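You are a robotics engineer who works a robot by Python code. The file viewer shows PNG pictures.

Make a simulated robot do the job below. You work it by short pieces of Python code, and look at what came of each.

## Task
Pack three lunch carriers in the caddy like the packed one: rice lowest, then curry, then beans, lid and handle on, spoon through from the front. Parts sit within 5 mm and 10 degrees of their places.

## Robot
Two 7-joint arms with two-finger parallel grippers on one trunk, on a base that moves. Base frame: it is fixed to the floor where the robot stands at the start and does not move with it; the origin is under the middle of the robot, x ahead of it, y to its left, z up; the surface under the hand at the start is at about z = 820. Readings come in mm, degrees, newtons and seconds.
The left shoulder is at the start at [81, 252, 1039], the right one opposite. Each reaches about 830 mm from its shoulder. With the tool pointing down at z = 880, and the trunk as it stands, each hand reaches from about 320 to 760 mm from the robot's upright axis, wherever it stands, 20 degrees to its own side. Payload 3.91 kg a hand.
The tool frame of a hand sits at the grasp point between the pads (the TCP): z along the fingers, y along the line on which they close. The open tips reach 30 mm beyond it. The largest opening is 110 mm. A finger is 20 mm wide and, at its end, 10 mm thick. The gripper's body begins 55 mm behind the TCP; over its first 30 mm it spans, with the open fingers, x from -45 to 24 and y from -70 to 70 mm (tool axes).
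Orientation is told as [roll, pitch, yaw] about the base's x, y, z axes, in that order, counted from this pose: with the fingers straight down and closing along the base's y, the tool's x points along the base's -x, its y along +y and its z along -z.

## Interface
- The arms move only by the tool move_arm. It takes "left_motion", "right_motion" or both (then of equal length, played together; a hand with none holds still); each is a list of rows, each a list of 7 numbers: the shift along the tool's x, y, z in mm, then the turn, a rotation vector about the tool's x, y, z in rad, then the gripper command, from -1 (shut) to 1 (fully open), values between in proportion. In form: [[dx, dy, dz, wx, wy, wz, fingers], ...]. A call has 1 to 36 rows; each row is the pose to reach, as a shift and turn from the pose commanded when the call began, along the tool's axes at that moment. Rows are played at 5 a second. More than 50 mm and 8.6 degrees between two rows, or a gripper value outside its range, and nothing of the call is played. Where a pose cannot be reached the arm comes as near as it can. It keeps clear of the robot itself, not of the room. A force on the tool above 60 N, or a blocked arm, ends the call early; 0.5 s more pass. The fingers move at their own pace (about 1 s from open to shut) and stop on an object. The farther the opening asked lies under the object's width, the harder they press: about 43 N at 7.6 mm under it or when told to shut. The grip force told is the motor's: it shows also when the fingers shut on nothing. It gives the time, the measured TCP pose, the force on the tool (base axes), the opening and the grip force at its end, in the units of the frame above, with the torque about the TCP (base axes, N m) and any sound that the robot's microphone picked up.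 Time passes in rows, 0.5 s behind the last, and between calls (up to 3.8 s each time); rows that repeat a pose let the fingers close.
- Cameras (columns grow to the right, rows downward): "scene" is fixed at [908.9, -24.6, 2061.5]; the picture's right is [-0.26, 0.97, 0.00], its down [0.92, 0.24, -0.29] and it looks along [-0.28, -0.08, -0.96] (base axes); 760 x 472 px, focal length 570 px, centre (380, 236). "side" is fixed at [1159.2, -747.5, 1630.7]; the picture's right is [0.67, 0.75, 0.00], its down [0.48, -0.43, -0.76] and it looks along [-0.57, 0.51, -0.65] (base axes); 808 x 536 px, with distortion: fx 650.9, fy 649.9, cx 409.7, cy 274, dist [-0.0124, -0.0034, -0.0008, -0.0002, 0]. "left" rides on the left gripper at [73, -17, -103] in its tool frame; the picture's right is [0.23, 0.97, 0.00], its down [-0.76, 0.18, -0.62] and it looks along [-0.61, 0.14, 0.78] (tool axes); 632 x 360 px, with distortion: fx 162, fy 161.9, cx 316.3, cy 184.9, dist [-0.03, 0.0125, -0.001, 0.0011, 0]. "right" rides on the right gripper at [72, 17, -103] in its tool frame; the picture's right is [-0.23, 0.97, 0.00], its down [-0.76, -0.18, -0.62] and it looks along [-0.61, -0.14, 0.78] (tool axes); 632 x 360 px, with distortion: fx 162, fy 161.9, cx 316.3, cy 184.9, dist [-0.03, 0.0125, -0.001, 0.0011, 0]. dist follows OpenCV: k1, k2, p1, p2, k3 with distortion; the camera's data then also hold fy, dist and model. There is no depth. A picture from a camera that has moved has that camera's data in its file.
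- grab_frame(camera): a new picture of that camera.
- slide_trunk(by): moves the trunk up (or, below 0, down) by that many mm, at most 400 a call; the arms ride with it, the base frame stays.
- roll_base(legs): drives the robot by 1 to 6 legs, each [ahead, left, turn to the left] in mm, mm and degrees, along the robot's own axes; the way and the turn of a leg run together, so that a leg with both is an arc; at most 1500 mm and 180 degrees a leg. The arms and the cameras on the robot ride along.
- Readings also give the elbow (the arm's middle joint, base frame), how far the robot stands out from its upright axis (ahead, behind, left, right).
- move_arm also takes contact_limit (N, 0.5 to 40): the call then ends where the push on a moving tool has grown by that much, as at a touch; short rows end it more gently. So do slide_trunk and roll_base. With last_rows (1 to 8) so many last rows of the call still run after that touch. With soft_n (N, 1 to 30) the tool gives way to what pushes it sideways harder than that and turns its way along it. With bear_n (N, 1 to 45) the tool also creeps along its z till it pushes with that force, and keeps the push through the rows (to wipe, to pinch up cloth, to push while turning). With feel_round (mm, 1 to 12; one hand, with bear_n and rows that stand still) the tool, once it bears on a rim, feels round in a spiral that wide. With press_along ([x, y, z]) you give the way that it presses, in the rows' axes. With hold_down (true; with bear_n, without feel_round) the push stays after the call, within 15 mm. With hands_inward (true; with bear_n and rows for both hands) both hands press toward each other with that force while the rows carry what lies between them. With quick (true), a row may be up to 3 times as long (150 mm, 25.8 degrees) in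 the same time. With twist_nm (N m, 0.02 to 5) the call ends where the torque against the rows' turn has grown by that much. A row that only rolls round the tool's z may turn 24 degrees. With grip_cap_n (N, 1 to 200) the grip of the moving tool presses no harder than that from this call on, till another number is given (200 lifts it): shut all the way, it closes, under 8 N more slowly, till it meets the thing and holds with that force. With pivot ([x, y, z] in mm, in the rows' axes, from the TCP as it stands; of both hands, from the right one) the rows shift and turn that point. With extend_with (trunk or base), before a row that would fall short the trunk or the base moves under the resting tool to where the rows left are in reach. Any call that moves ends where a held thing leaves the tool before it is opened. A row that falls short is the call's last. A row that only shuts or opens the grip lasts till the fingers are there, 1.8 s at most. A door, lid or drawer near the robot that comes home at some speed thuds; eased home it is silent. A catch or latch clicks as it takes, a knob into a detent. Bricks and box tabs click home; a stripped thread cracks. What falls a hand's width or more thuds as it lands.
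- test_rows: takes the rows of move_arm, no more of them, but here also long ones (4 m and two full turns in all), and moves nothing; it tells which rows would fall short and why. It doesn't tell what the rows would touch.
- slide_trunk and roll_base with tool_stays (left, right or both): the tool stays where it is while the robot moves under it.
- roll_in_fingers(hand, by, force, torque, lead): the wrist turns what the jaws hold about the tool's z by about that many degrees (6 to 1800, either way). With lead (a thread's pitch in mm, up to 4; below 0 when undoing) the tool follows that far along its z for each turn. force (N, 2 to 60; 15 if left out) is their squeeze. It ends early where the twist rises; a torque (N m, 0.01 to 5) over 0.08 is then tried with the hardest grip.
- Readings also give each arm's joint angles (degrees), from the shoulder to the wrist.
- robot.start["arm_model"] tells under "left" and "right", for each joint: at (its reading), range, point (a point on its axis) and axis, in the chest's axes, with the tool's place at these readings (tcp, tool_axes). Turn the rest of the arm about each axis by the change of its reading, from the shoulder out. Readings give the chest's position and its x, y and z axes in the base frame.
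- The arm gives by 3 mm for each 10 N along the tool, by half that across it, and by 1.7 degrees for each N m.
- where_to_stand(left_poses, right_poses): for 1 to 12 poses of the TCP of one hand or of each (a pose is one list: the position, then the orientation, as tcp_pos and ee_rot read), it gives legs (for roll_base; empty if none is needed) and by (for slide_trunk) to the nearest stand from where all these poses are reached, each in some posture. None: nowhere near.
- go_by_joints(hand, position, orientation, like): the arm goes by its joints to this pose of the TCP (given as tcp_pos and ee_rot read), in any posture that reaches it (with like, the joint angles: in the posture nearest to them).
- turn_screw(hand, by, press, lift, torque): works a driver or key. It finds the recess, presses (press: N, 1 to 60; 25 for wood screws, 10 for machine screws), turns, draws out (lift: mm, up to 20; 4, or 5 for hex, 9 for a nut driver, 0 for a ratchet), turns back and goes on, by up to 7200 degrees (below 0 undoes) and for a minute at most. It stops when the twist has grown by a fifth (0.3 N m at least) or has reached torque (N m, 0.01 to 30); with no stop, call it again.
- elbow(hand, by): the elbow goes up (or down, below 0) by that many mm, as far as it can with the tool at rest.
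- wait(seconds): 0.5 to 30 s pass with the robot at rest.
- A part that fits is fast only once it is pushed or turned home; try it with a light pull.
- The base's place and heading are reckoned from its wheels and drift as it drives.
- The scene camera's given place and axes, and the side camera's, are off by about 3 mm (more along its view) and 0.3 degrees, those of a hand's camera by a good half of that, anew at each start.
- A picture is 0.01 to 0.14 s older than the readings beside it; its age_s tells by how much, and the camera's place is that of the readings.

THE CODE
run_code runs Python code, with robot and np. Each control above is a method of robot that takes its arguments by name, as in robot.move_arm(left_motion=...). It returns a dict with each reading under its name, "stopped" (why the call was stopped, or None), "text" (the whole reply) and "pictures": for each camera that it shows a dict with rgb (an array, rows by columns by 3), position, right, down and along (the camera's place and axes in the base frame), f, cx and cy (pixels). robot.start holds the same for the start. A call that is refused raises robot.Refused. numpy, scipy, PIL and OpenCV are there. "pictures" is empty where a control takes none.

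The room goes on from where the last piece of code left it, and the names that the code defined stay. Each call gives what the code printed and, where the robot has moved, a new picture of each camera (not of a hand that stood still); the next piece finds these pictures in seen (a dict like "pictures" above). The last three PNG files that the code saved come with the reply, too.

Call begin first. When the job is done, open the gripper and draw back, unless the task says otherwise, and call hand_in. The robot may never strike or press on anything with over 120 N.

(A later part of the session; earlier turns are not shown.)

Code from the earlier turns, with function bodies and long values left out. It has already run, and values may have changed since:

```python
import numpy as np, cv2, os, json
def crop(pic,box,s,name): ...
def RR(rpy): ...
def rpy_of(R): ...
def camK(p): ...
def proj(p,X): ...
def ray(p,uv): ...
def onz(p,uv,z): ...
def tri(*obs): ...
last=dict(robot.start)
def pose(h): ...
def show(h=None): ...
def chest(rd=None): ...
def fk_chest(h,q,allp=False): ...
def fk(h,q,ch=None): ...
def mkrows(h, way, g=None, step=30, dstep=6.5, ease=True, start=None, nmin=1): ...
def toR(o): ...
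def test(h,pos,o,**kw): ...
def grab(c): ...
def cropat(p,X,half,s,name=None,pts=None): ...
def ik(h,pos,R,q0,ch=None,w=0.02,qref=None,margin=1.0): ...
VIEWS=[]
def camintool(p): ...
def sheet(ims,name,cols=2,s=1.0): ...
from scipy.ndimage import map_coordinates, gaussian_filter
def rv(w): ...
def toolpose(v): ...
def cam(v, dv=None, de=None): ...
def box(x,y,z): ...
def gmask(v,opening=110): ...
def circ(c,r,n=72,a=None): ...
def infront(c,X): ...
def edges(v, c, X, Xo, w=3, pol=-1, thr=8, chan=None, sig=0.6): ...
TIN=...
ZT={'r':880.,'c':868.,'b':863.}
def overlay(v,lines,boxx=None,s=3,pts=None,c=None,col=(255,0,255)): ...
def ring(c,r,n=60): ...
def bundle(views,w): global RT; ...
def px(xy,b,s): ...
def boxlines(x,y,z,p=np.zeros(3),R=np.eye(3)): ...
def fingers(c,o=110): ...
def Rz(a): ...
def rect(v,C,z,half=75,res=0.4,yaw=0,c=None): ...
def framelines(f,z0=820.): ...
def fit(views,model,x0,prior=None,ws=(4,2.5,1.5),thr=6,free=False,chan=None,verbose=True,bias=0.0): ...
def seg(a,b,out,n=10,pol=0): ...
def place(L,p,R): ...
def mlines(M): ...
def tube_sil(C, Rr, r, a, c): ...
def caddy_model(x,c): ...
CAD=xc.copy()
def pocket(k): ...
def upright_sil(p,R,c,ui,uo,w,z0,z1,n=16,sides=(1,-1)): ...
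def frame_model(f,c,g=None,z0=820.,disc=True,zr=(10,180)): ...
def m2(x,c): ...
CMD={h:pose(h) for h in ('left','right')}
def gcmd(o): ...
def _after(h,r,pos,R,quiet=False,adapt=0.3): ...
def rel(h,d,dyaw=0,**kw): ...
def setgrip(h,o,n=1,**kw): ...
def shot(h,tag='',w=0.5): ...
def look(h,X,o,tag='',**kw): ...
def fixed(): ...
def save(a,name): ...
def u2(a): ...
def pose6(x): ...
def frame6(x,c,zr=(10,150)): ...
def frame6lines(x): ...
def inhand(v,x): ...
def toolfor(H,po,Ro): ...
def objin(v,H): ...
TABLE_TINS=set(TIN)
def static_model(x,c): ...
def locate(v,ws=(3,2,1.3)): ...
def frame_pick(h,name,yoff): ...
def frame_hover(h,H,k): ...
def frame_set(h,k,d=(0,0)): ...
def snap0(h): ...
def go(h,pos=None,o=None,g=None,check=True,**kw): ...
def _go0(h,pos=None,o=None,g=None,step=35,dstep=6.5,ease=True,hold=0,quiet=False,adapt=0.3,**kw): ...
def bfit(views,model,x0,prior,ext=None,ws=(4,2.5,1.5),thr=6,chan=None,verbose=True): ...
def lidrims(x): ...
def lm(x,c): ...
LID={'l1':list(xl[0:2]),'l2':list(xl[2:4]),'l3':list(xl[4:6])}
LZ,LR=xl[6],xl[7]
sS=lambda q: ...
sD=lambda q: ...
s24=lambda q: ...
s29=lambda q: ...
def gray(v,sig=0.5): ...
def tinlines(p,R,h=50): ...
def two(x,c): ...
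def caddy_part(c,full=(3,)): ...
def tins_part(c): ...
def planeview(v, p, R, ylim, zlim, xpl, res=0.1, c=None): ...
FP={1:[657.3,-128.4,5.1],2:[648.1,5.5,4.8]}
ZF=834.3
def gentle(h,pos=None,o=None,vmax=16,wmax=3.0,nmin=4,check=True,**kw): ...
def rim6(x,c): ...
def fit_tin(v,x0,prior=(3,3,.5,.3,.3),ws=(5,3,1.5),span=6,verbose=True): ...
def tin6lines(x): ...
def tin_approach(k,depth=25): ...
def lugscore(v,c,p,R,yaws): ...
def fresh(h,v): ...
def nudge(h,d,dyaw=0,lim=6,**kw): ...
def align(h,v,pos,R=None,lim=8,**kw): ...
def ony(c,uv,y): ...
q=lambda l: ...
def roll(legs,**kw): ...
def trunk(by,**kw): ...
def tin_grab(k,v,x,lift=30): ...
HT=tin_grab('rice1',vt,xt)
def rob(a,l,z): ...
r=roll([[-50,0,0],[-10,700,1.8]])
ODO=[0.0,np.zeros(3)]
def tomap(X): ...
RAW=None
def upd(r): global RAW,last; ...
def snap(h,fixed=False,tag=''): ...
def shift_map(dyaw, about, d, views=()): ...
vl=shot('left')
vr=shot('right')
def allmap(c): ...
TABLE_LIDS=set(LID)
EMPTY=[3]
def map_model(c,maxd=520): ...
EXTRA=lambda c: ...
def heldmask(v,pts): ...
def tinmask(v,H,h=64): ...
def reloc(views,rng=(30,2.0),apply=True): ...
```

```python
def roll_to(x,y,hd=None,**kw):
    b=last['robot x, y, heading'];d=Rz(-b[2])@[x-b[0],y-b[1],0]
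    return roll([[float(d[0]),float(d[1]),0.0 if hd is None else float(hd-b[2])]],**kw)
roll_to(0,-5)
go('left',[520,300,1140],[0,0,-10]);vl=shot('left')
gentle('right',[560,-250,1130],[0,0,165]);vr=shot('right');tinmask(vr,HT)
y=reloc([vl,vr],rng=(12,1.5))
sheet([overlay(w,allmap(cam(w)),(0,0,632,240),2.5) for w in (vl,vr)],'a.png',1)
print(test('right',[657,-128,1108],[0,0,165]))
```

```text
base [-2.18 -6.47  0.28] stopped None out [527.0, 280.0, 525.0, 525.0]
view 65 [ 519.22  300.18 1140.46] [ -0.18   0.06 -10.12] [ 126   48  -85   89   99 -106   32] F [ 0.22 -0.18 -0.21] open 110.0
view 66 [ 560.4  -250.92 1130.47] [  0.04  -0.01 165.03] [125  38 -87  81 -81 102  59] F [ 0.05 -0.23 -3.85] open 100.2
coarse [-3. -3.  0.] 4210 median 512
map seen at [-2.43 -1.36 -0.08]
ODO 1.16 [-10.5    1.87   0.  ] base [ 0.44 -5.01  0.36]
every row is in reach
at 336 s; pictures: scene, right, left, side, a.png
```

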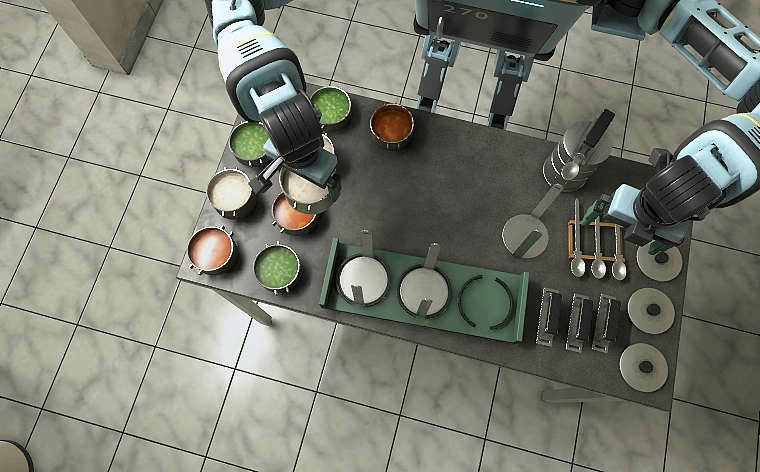

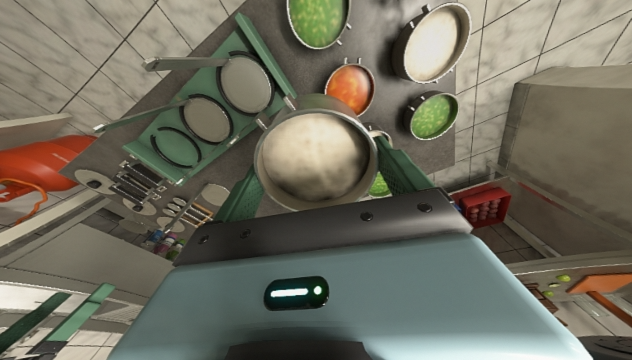

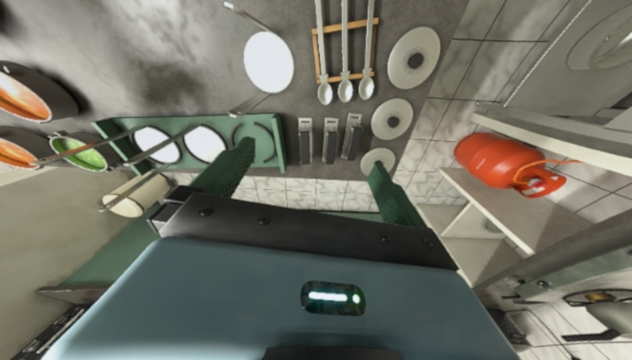

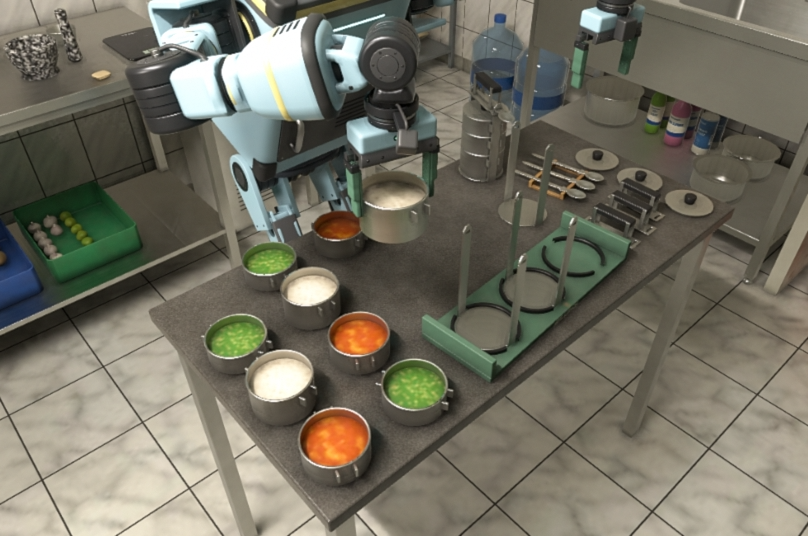

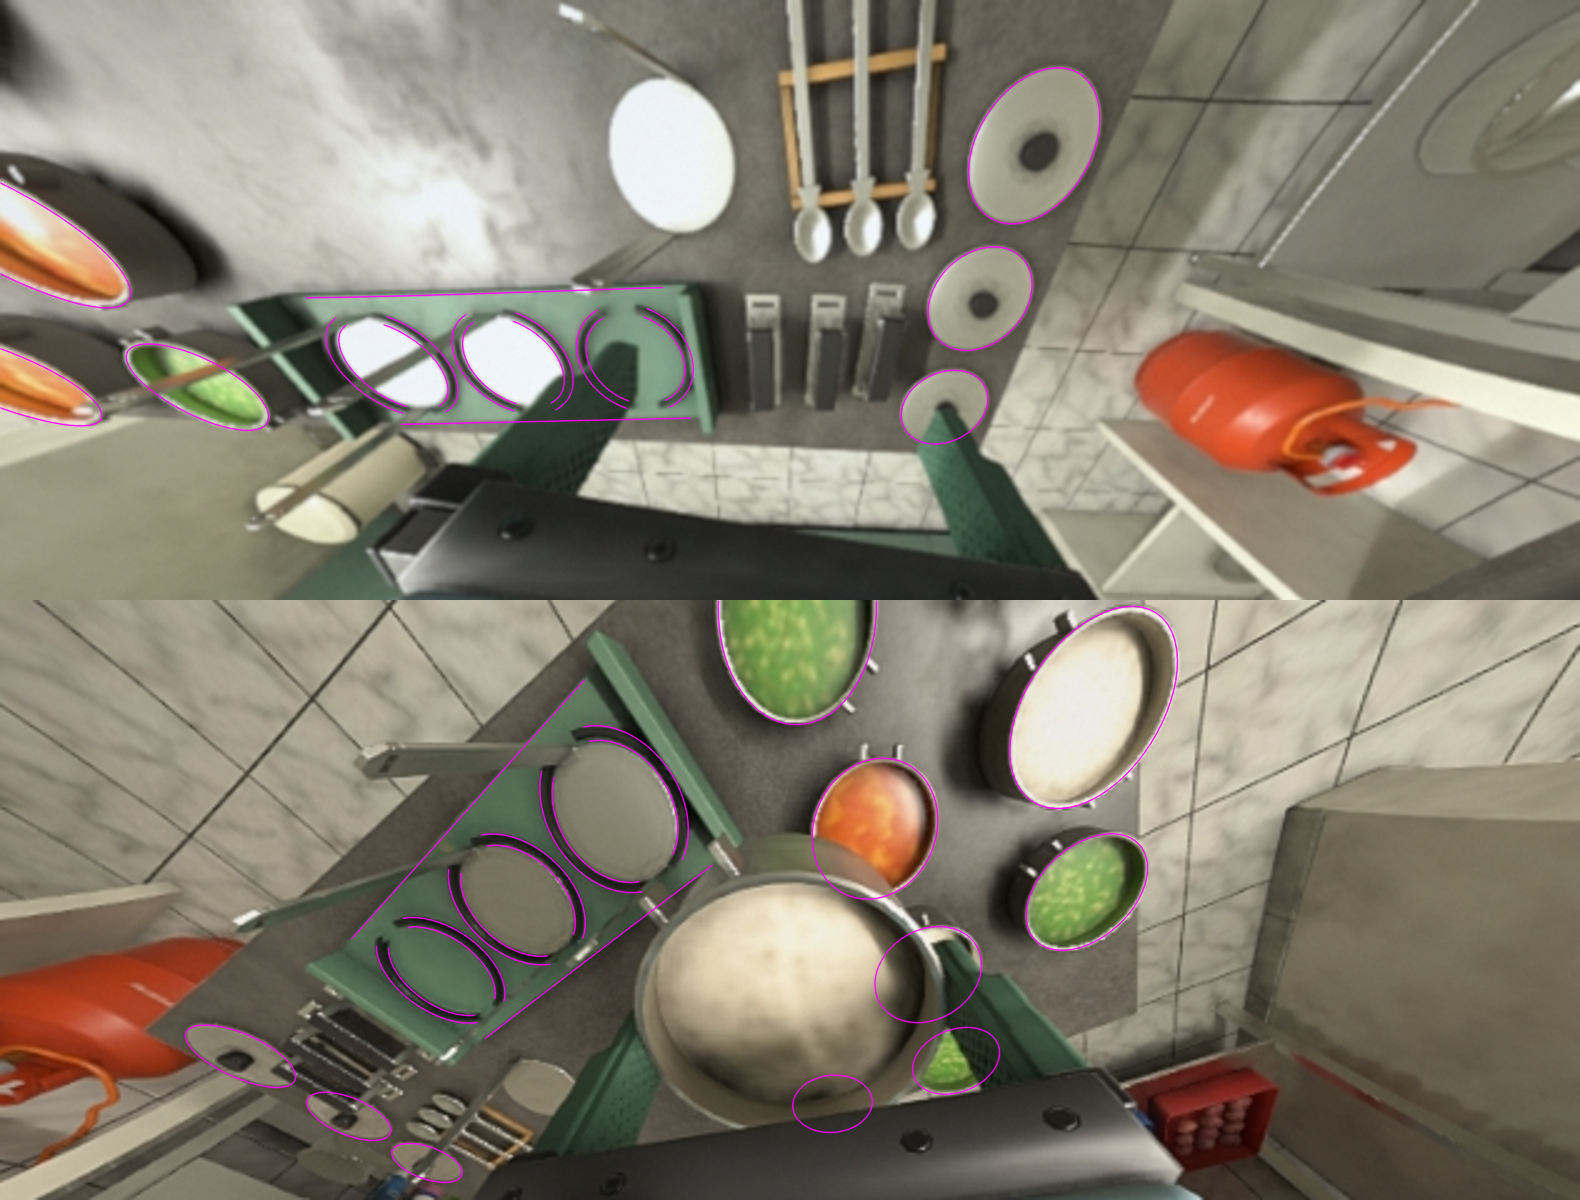

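```python
def frame_x(k,z=None): return [FP[k][0],FP[k][1],ZF if z is None else z,0,0,FP[k][2]]
def locate(v,ws=(3,2,1.3),extra=lambda c:[]):
    v['dv']=np.zeros(6)
    fit([v],lambda x,c:map_model(c,420)+extra(c),[0.],prior=[1],ws=ws,free=True,verbose=False,thr=8)
    print('located dv',v['dv'],'n',fit.n,'q %.2f'%fit.q)
def obstacles():
    O=[]
    for k,f in FP.items():
        for s in (1,-1): O.append([*(np.array(f[:2])+s*53.5*u2(f[2])),1028])
    O+=[[280+s*42*np.cos(np.radians(-20)),259+s*42*np.sin(np.radians(-20)),1045] for s in (-1,0,1)]+[[385,221,1002]]
    if 3 not in FP: O+=[[408.7,209,1013],[513.6,187.7,1013]]
    return np.array(O+OBS)
OBS=[]
def armclear(h,q=None):
    q=last[h+'_joint angles'] if q is None else q
    p,R,pts=fk(h,q);W=pts[5];E=pts[4];Sh=pts[1];u=(E-W)/np.linalg.norm(E-W);O=obstacles();m=1e9
    sph=[(W,52)]+[(W+u*s,80) for s in (105,130,160)]+[(W+u*s,60) for s in (200,250,300)]+[(pts[3],68)]+[(pts[3]+(Sh-pts[3])*t,58) for t in (.25,.5,.75)]
    return min(np.linalg.norm(O-c,axis=1).min()-r for c,r in sph)
def predclear(h,pos,R):
    q,e=ik(h,pos,toR(R),last[h+'_joint angles']);return round(armclear(h,q)),round(e,1),np.round(q).astype(int).tolist()
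def tin_target(k,H,zrim): return toolfor(H,[FP[k][0],FP[k][1],zrim],Rz(FP[k][2]))
def tin_measure(H,k,h=64,name='a.png',zr=(15,185)):
    v=shot('right');x0=objin(v,H);tinmask(v,H,h)
    locate(v)
    m=v['mask'];v['mask']=gmask(v)
    x=fit_tin(v,objin(v,H),prior=(1.5,1.5,.5,.4,.4),ws=(3,2,1.3),span=3)
    d=np.array(FP[k][:2])-x[:2];print('frame - tin',d,'yaw',round(FP[k][2]-x[5],2),'rim z %.1f'%x[2],'clear',round(armclear('right')))
    save(overlay(v,tin6lines(x)+frame6lines(frame_x(k)),(215,30,400,180),7),name)
    return v,x,d
p,R=tin_target(1,HT,1103);gentle('right',p+[0,0,8],R);gentle('right',p,R,vmax=5)
vh,xh,dh=tin_measure(HT,1)
print(predclear('right',*tin_target(1,HT,900)))
save(overlay(vh,[],(215,30,400,180),7),'b.png')
```

```text
view 67 [ 658.23 -129.51 1108.97] [ -0.48  -0.41 165.17] [122   6 -89  36 -85 100  46] F [-0.12 -0.32 -3.88] open 100.2
located dv [-0.55  0.16 -0.15  0.17  0.02  0.02] n 142 q 0.14
tin [ 657.56 -129.01 1103.13    0.25   -0.01] n 22 q 0.09 yaw 4.0 score [66. 66.  0.  0.] [3.85 4.25 2.05 2.05]
frame - tin [-0.26  0.61] yaw 1.05 rim z 1103.1 clear 181
(24, np.float64(0.0), [105, 8, -93, 40, -91, 82, 47])
at 341 s; pictures: scene, right, side, a.png, b.png
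```

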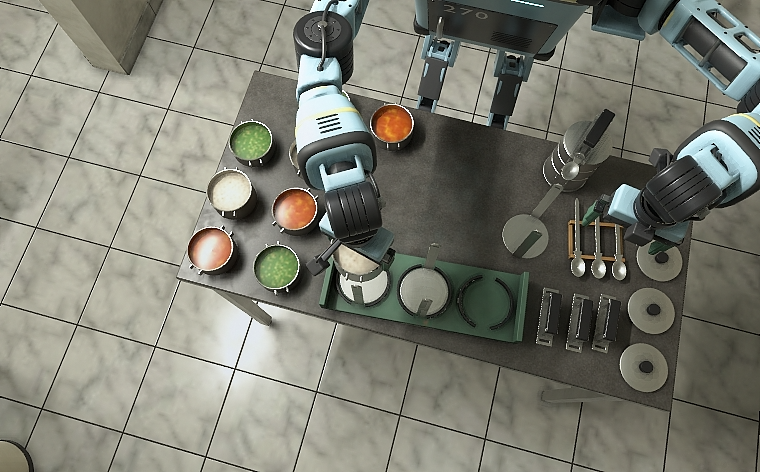

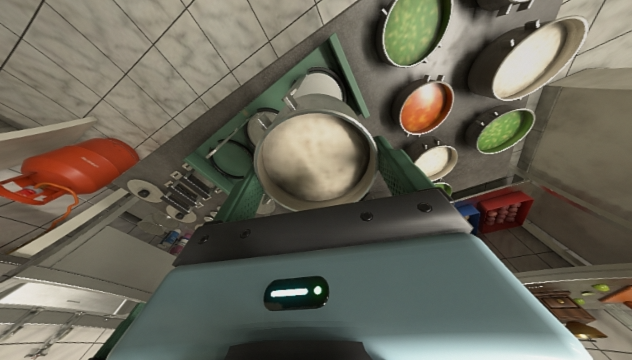

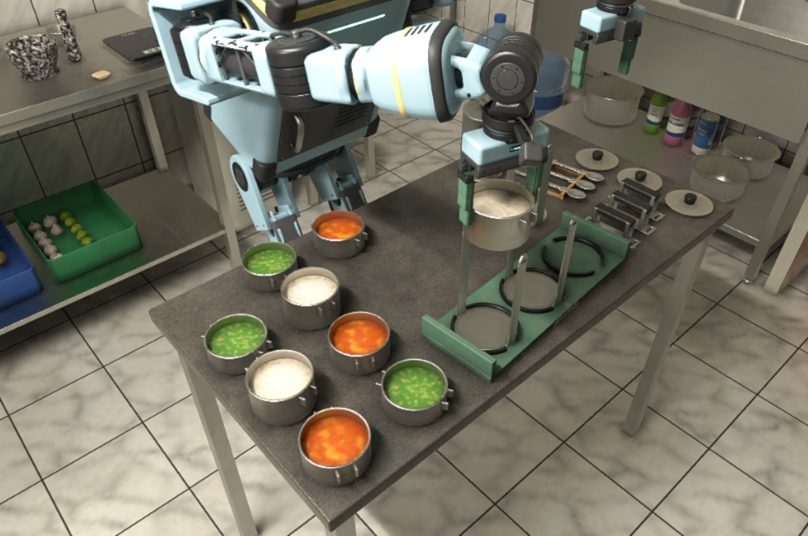

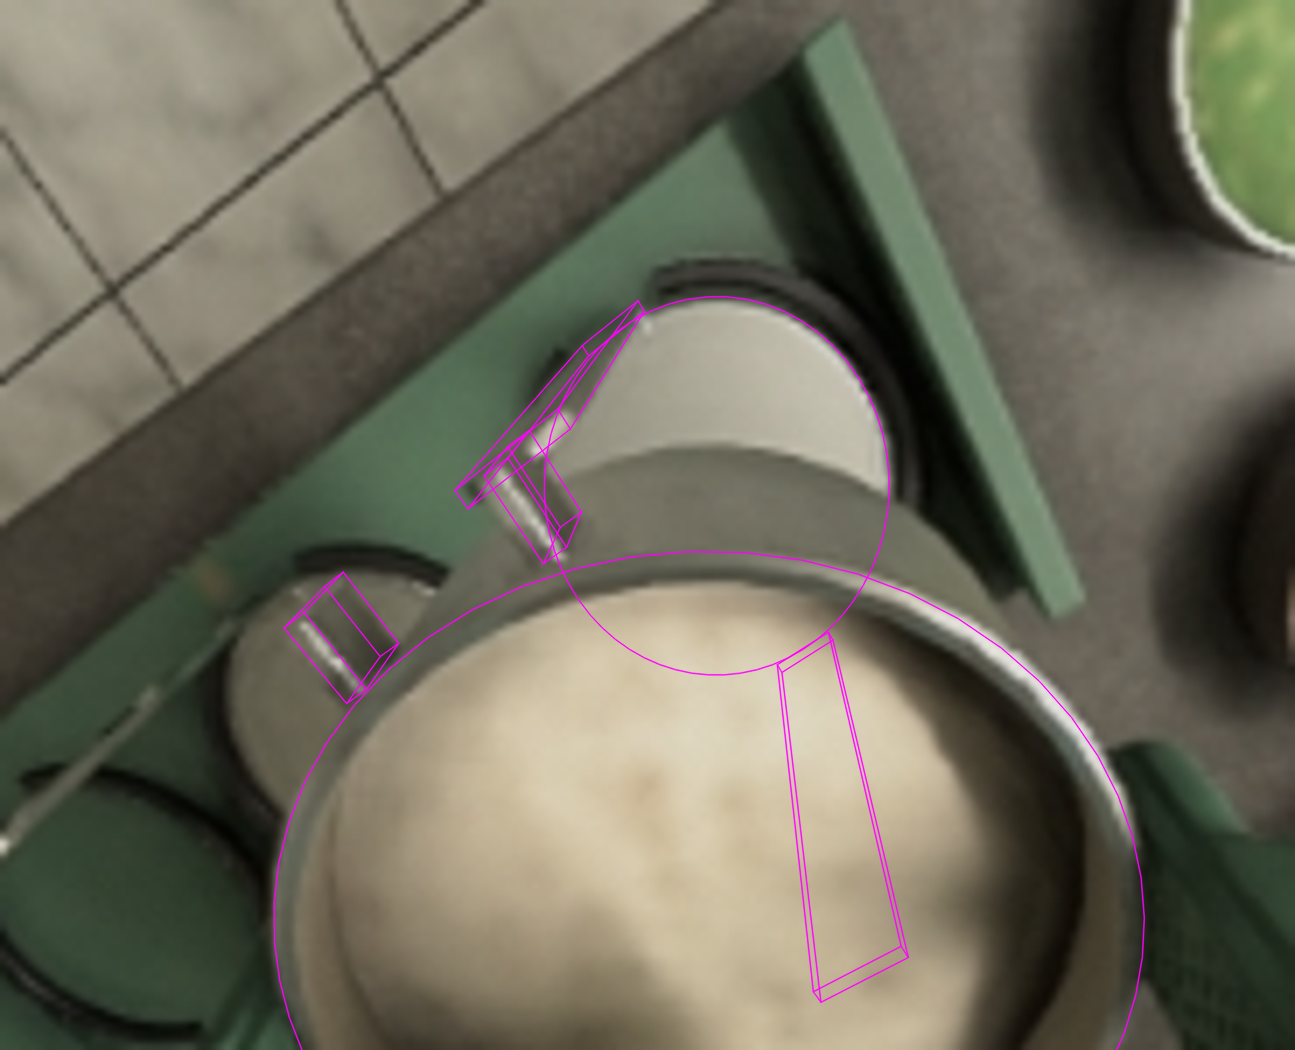

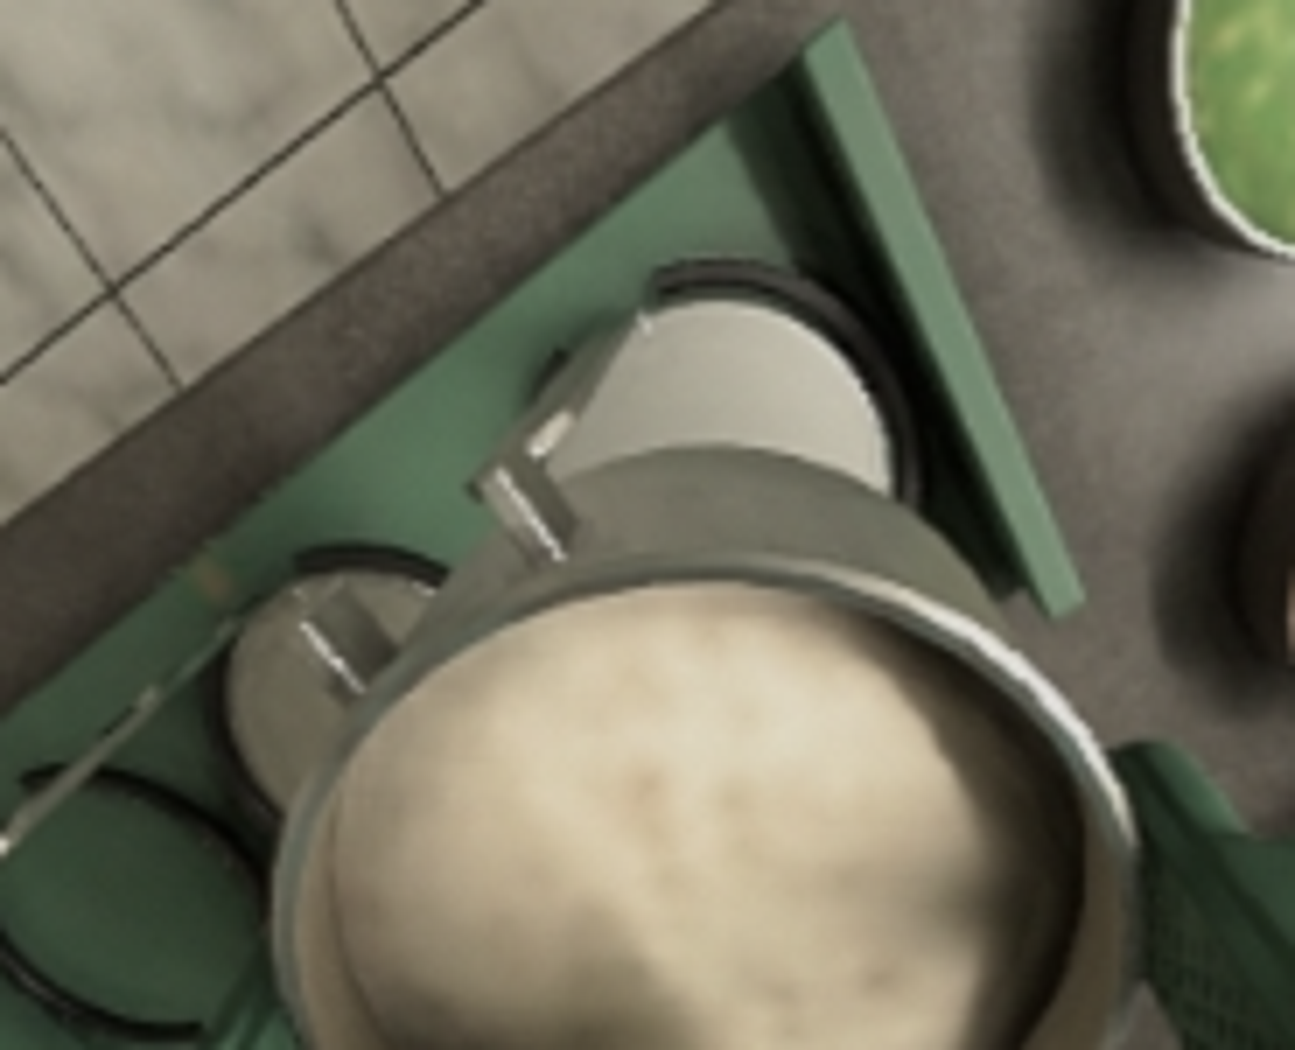

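```python
def down(h,dz,lim=3,step=4,d=(0,0)):
    assert np.linalg.norm(d)<4
    r=rel(h,[d[0],d[1],-dz],step=step,ease=False,contact_limit=lim,quiet=True,check=False)
    print('down',dz,'ok' if r['ok'] else 'TOUCH',np.array(last[h+'_tcp_pos']),'F',np.array(last[h+'_ft_force']),'T',last[h+'_ft_torque'])
    return r['ok']
nudge('right',[*dh,0],dyaw=0.5)
ok=down('right',48)
vh,xh,dh=tin_measure(HT,1,name='a.png')
if ok:
    ok=down('right',32,d=dh*0.7)
    vh,xh,dh=tin_measure(HT,1,name='b.png')
    save(overlay(vh,[],(215,30,400,180),7),'c.png')
```

```text
down 48 ok [ 657.45 -127.21 1058.3 ] F [ 0.2 -0.6 -3.3] T [-0.04, -0.01, 0.01]
view 68 [ 657.39 -128.21 1059.03] [ -0.48  -0.42 165.68] [118   9 -90  42 -86  95  48] F [ 0.53 -0.03 -3.64] open 100.2
located dv [-0.38 -0.02 -0.39  0.13 -0.02  0.01] n 156 q 0.13
tin [ 656.85 -127.92 1052.99    0.27    0.02] n 19 q 0.11 yaw 4.5 score [70. 55.  0.  0.] [4.35 4.65 2.55 2.55]
frame - tin [ 0.45 -0.48] yaw 0.65 rim z 1053.0 clear 141
down 32 ok [ 658.18 -128.5  1027.3 ] F [ 0.1  0.3 -3.5] T [0.0, -0.01, 0.01]
view 69 [ 657.84 -128.35 1028.23] [ -0.48  -0.39 165.68] [115  10 -90  43 -87  92  49] F [ 0.02 -0.4  -3.76] open 100.2
located dv [-0.73  0.15 -0.78  0.11  0.01  0.01] n 157 q 0.13
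tin [ 656.87 -127.92 1021.78    0.25   -0.  ] n 22 q 0.08 yaw 4.6 score [33. 95.  0.  0.] [4.44 4.74 2.54 2.54]
frame - tin [ 0.43 -0.48] yaw 0.46 rim z 1021.8 clear 117
at 348 s; pictures: scene, right, side, a.png, b.png, c.png
```

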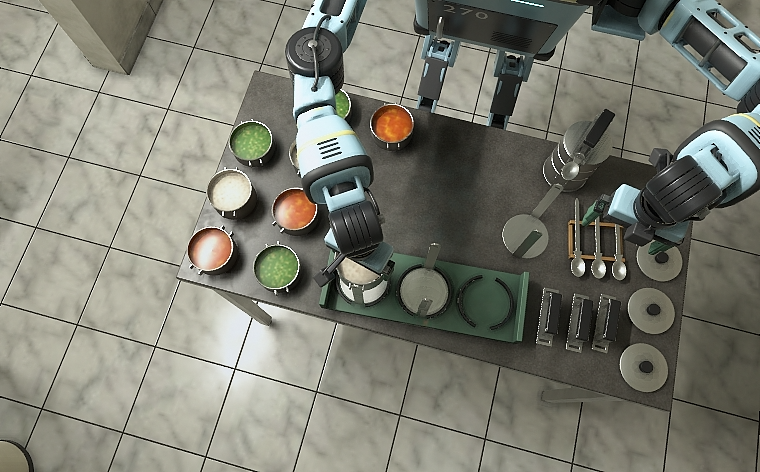

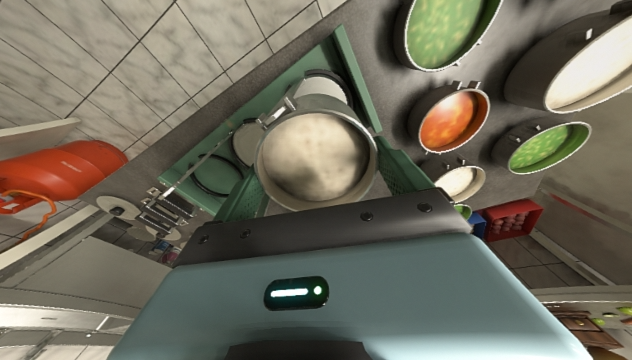

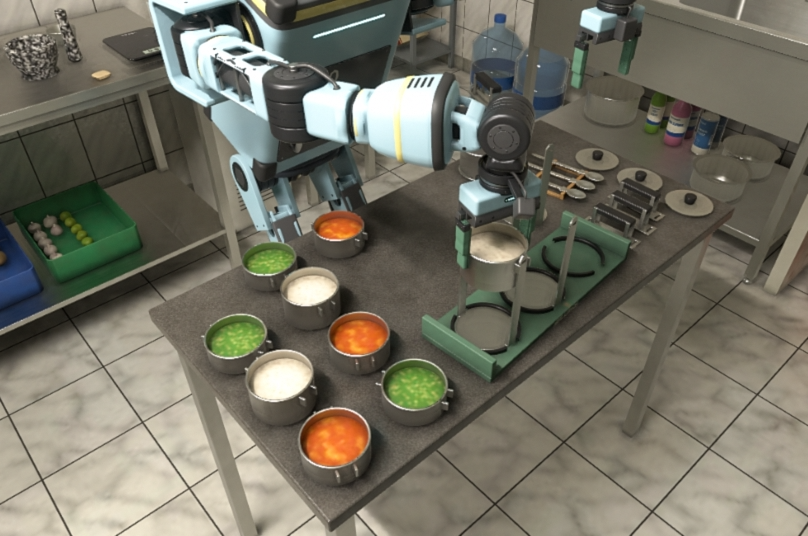

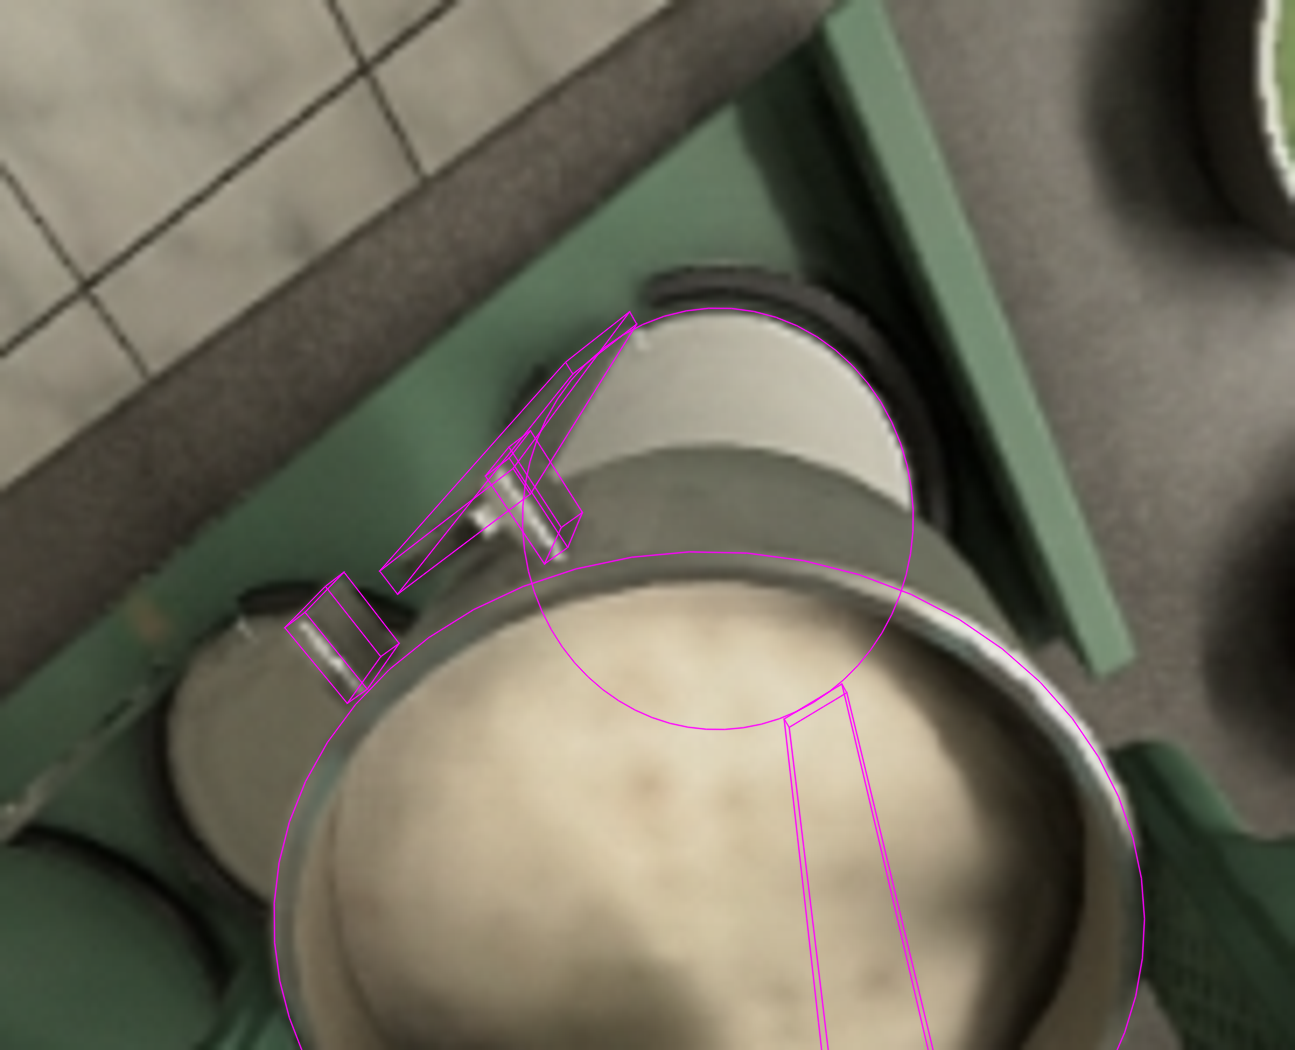

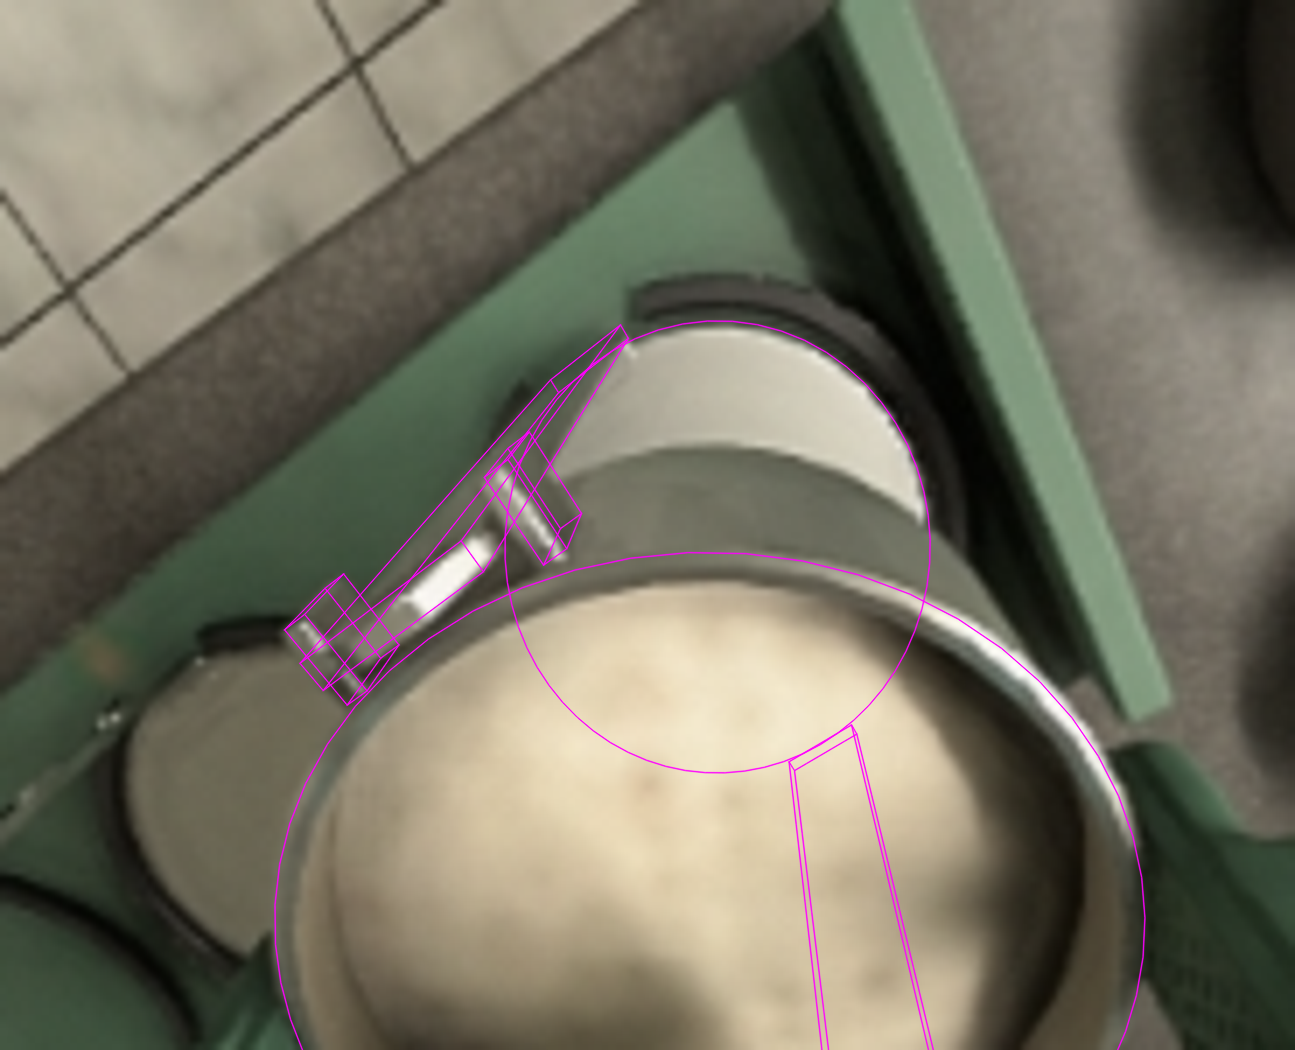

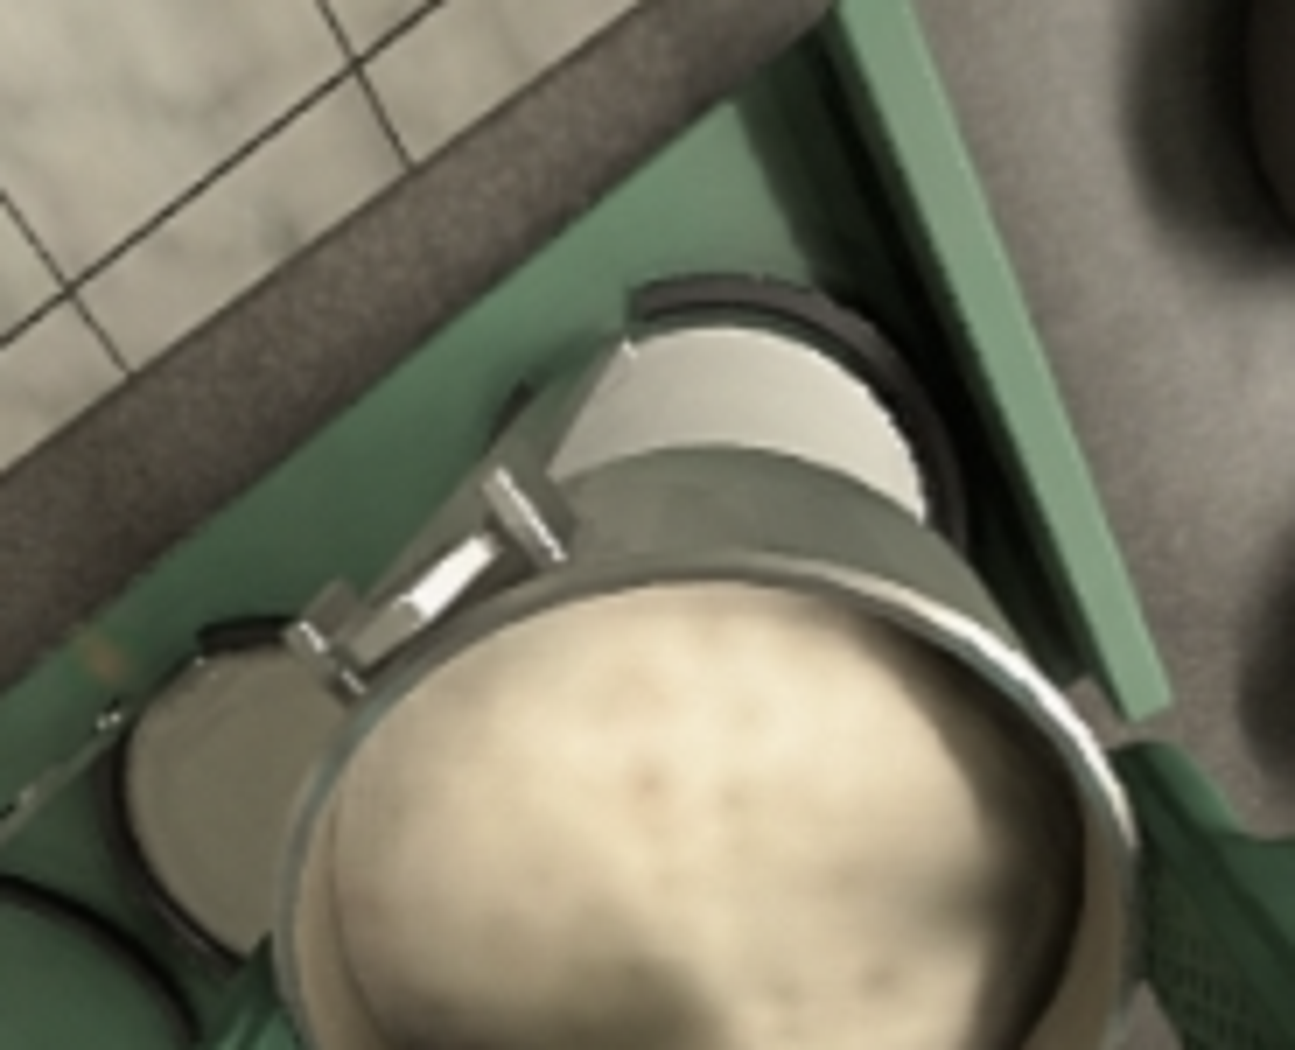

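```python
ok=down('right',50,d=dh*0.7)
vh,xh,dh=tin_measure(HT,1,name='a.png')
if ok:
    ok=down('right',50,d=dh*0.7)
    vh,xh,dh=tin_measure(HT,1,name='a.png')
    save(overlay(vh,[],(100,0,500,230),3.5),'a.png')
    Sx,Dx=fixed();save(overlay(Dx,[],(400,130,600,370),4.5),'b.png')
```

```text
down 50 ok [ 658.28 -128.5   977.2 ] F [-0.8 -0.4 -3.2] T [0.02, 0.0, 0.02]
view 70 [ 658.58 -128.38  978.08] [ -0.48  -0.4  165.66] [111  10 -92  43 -89  88  49] F [-0.27 -0.07 -3.95] open 100.2
located dv [-0.4   0.59 -0.12  0.03  0.07  0.02] n 172 q 0.17
tin [ 657.81 -127.61  972.19    0.24    0.08] n 18 q 0.15 yaw 4.7 score [37. 88.  0.  0.] [4.53 4.83 2.53 2.53]
frame - tin [-0.51 -0.79] yaw 0.37 rim z 972.2 clear 77
down 50 ok [ 658.08 -128.6   928.6 ] F [-0.5  0.9 -3.9] T [-0.01, -0.02, 0.0]
view 71 [ 658.71 -129.    929.03] [ -0.52  -0.37 165.68] [108   9 -95  42 -88  83  48] F [ 0.11  0.39 -3.26] open 100.2
located dv [-0.21  0.31 -0.52 -0.02  0.12  0.04] n 142 q 0.22
tin [ 658.17 -128.56  922.92    0.18    0.16] n 17 q 0.10 yaw 4.8 score [32. 91.  0.  0.] [4.57 4.87 2.57 2.57]
frame - tin [-0.87  0.16] yaw 0.33 rim z 922.9 clear 42
at 356 s; pictures: scene, right, side, a.png, b.png
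```

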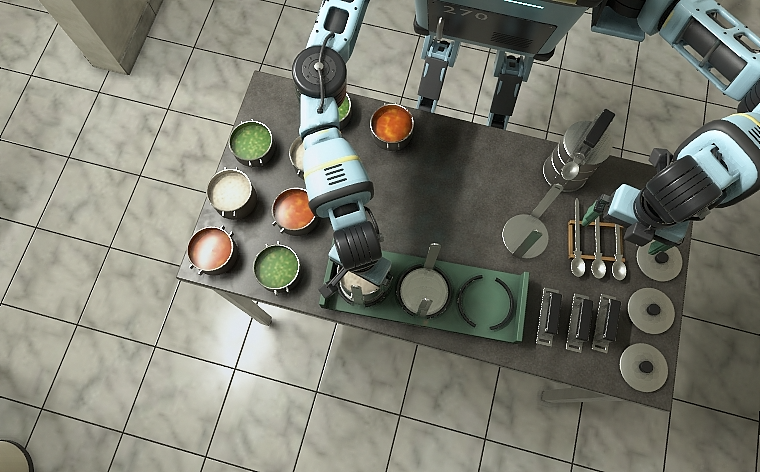

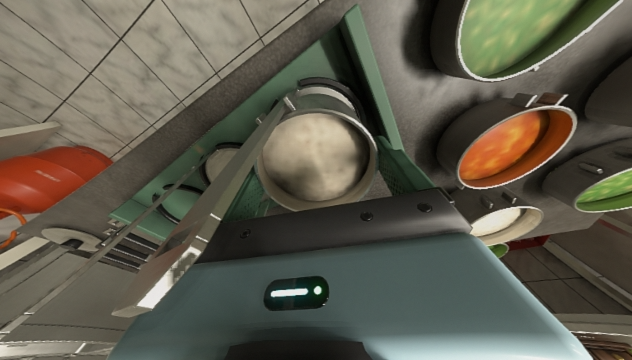

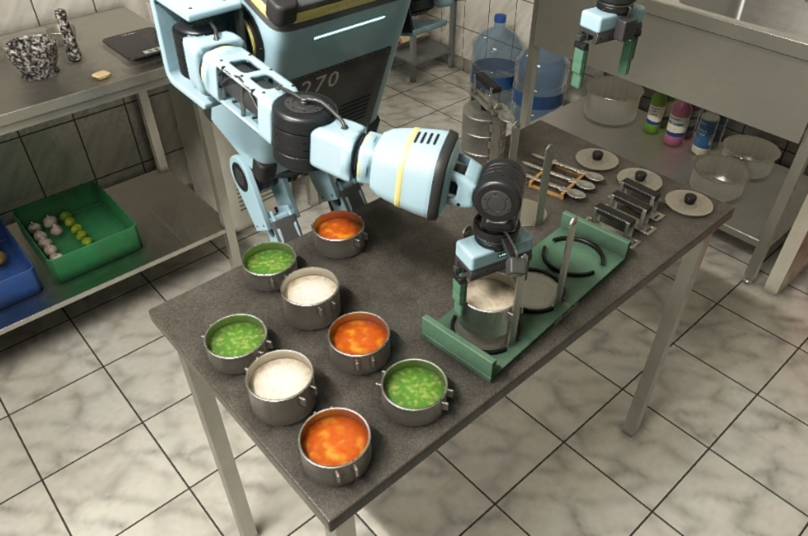

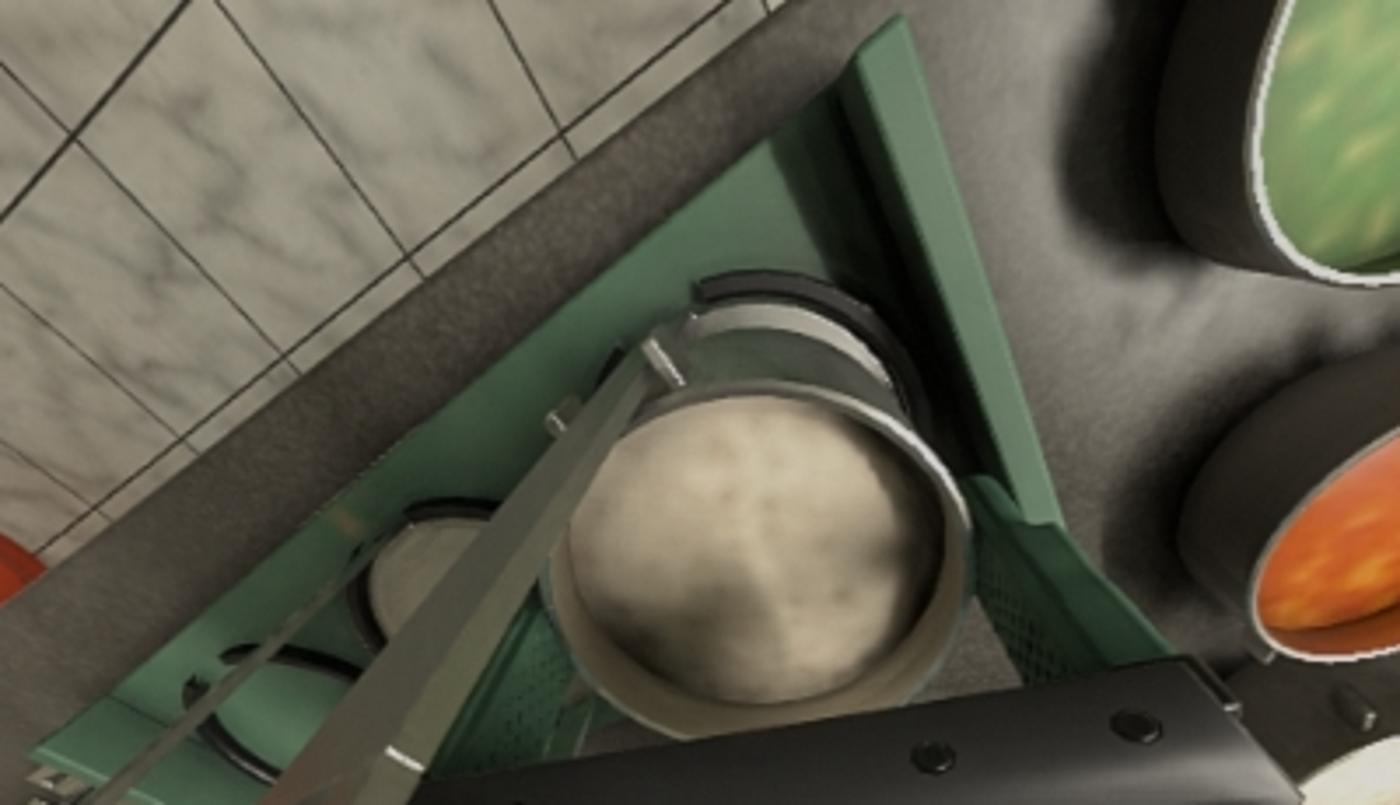

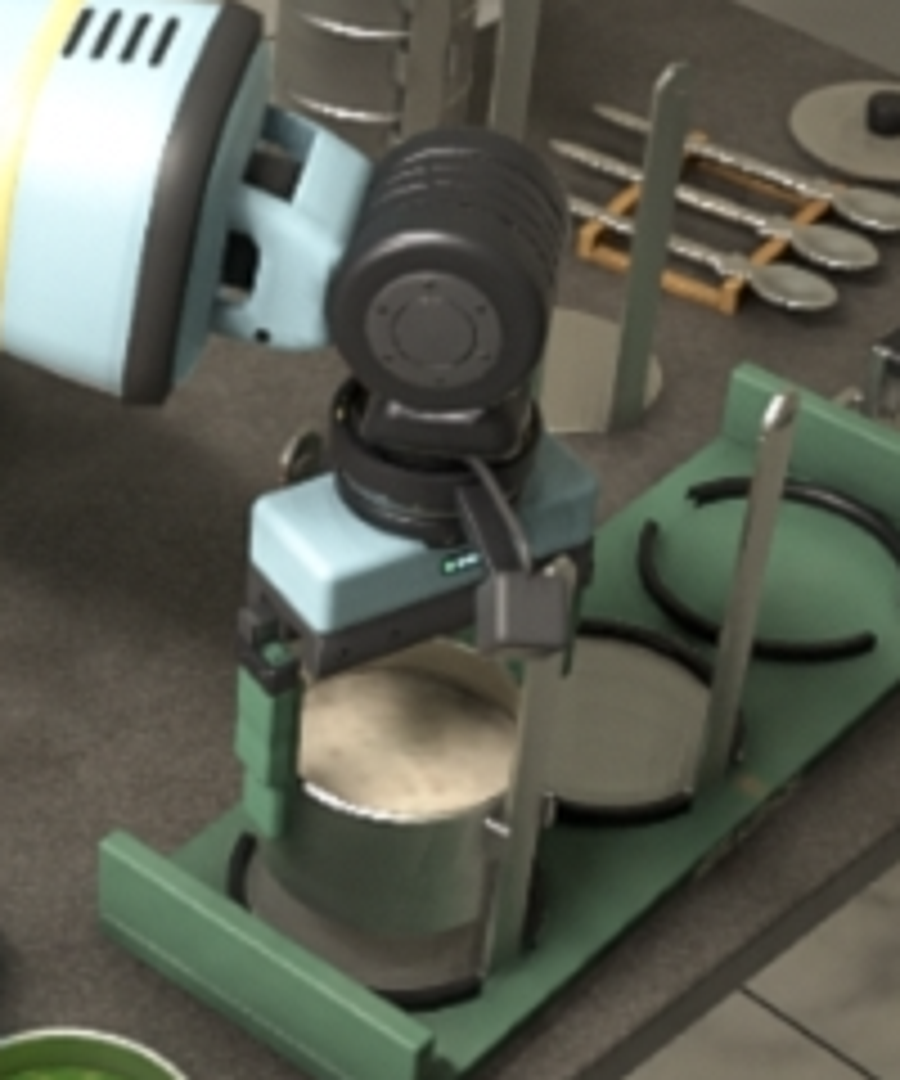

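```python
def seat(h,maxdz,zexp,lim=5,tol=2.5,d=(0,0)):
    ok=down(h,maxdz,lim=lim,step=1.6,d=d)
    upd(robot.wait(seconds=0.6));z=last[h+'_tcp_pos'][2];print('rest at z %.1f (expected %.1f)'%(z,zexp),'mean F',last[h+'_mean force'],'T',last[h+'_ft_torque'])
    return (not ok) and abs(z-zexp)<tol
def tin_release(ztop=1085):
    h='right';setgrip(h,104,2);setgrip(h,110,2);show(h)
    z=CMD[h][0][2]
    r=rel(h,[0,0,ztop-z],step=6,ease=False,contact_limit=3,check=False)
    assert r['ok'],'touched on the way up'
good=seat('right',30,900.4+5.85,d=dh*0.7,tol=3.5);print(good)
if good:
    tin_release()
    vh=shot('right');locate(vh)
    xs=fit_tin(vh,[*FP[1][:2],900,0,0,FP[1][2]],prior=(3,3,3,.5,.5))
    save(overlay(vh,tin6lines(xs)+frame6lines(frame_x(1)),(215,30,400,200),6),'a.png')
```

```text
down 30 TOUCH [ 657.3  -129.62  906.7 ] F [ 0.4  0.4 -1.9] T [-0.06, -0.07, 0.0]
rest at z 906.7 (expected 906.2) mean F [-0.34, 0.3, -1.83] T [-0.05, -0.02, 0.01]
True
right pos [ 656.9  -129.53  905.  ] rot [ -0.3   -0.3  165.56] F [-0.2  0.  -0.4] T [0.02, -0.01, 0.02] open 110.0 gf 0.0 q [106, 8, -96, 41, -88, 81, 48]
view 72 [ 657.4  -129.27 1084.42] [ -0.36  -0.29 165.6 ] [121   8 -91  40 -84  97  47] F [ 0.08 -0.13 -0.06] open 110.0
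located dv [-0.58 -0.16 -0.58  0.14  0.02  0.08] n 177 q 0.15
tin [ 657.91 -128.8   901.2    -0.03   -0.22] n 69 q 0.18 yaw 5.7 score [20. 86. 16. 57.] [5.  5.7 6.8 5.7]
at 370 s; pictures: scene, right, side, a.png
```

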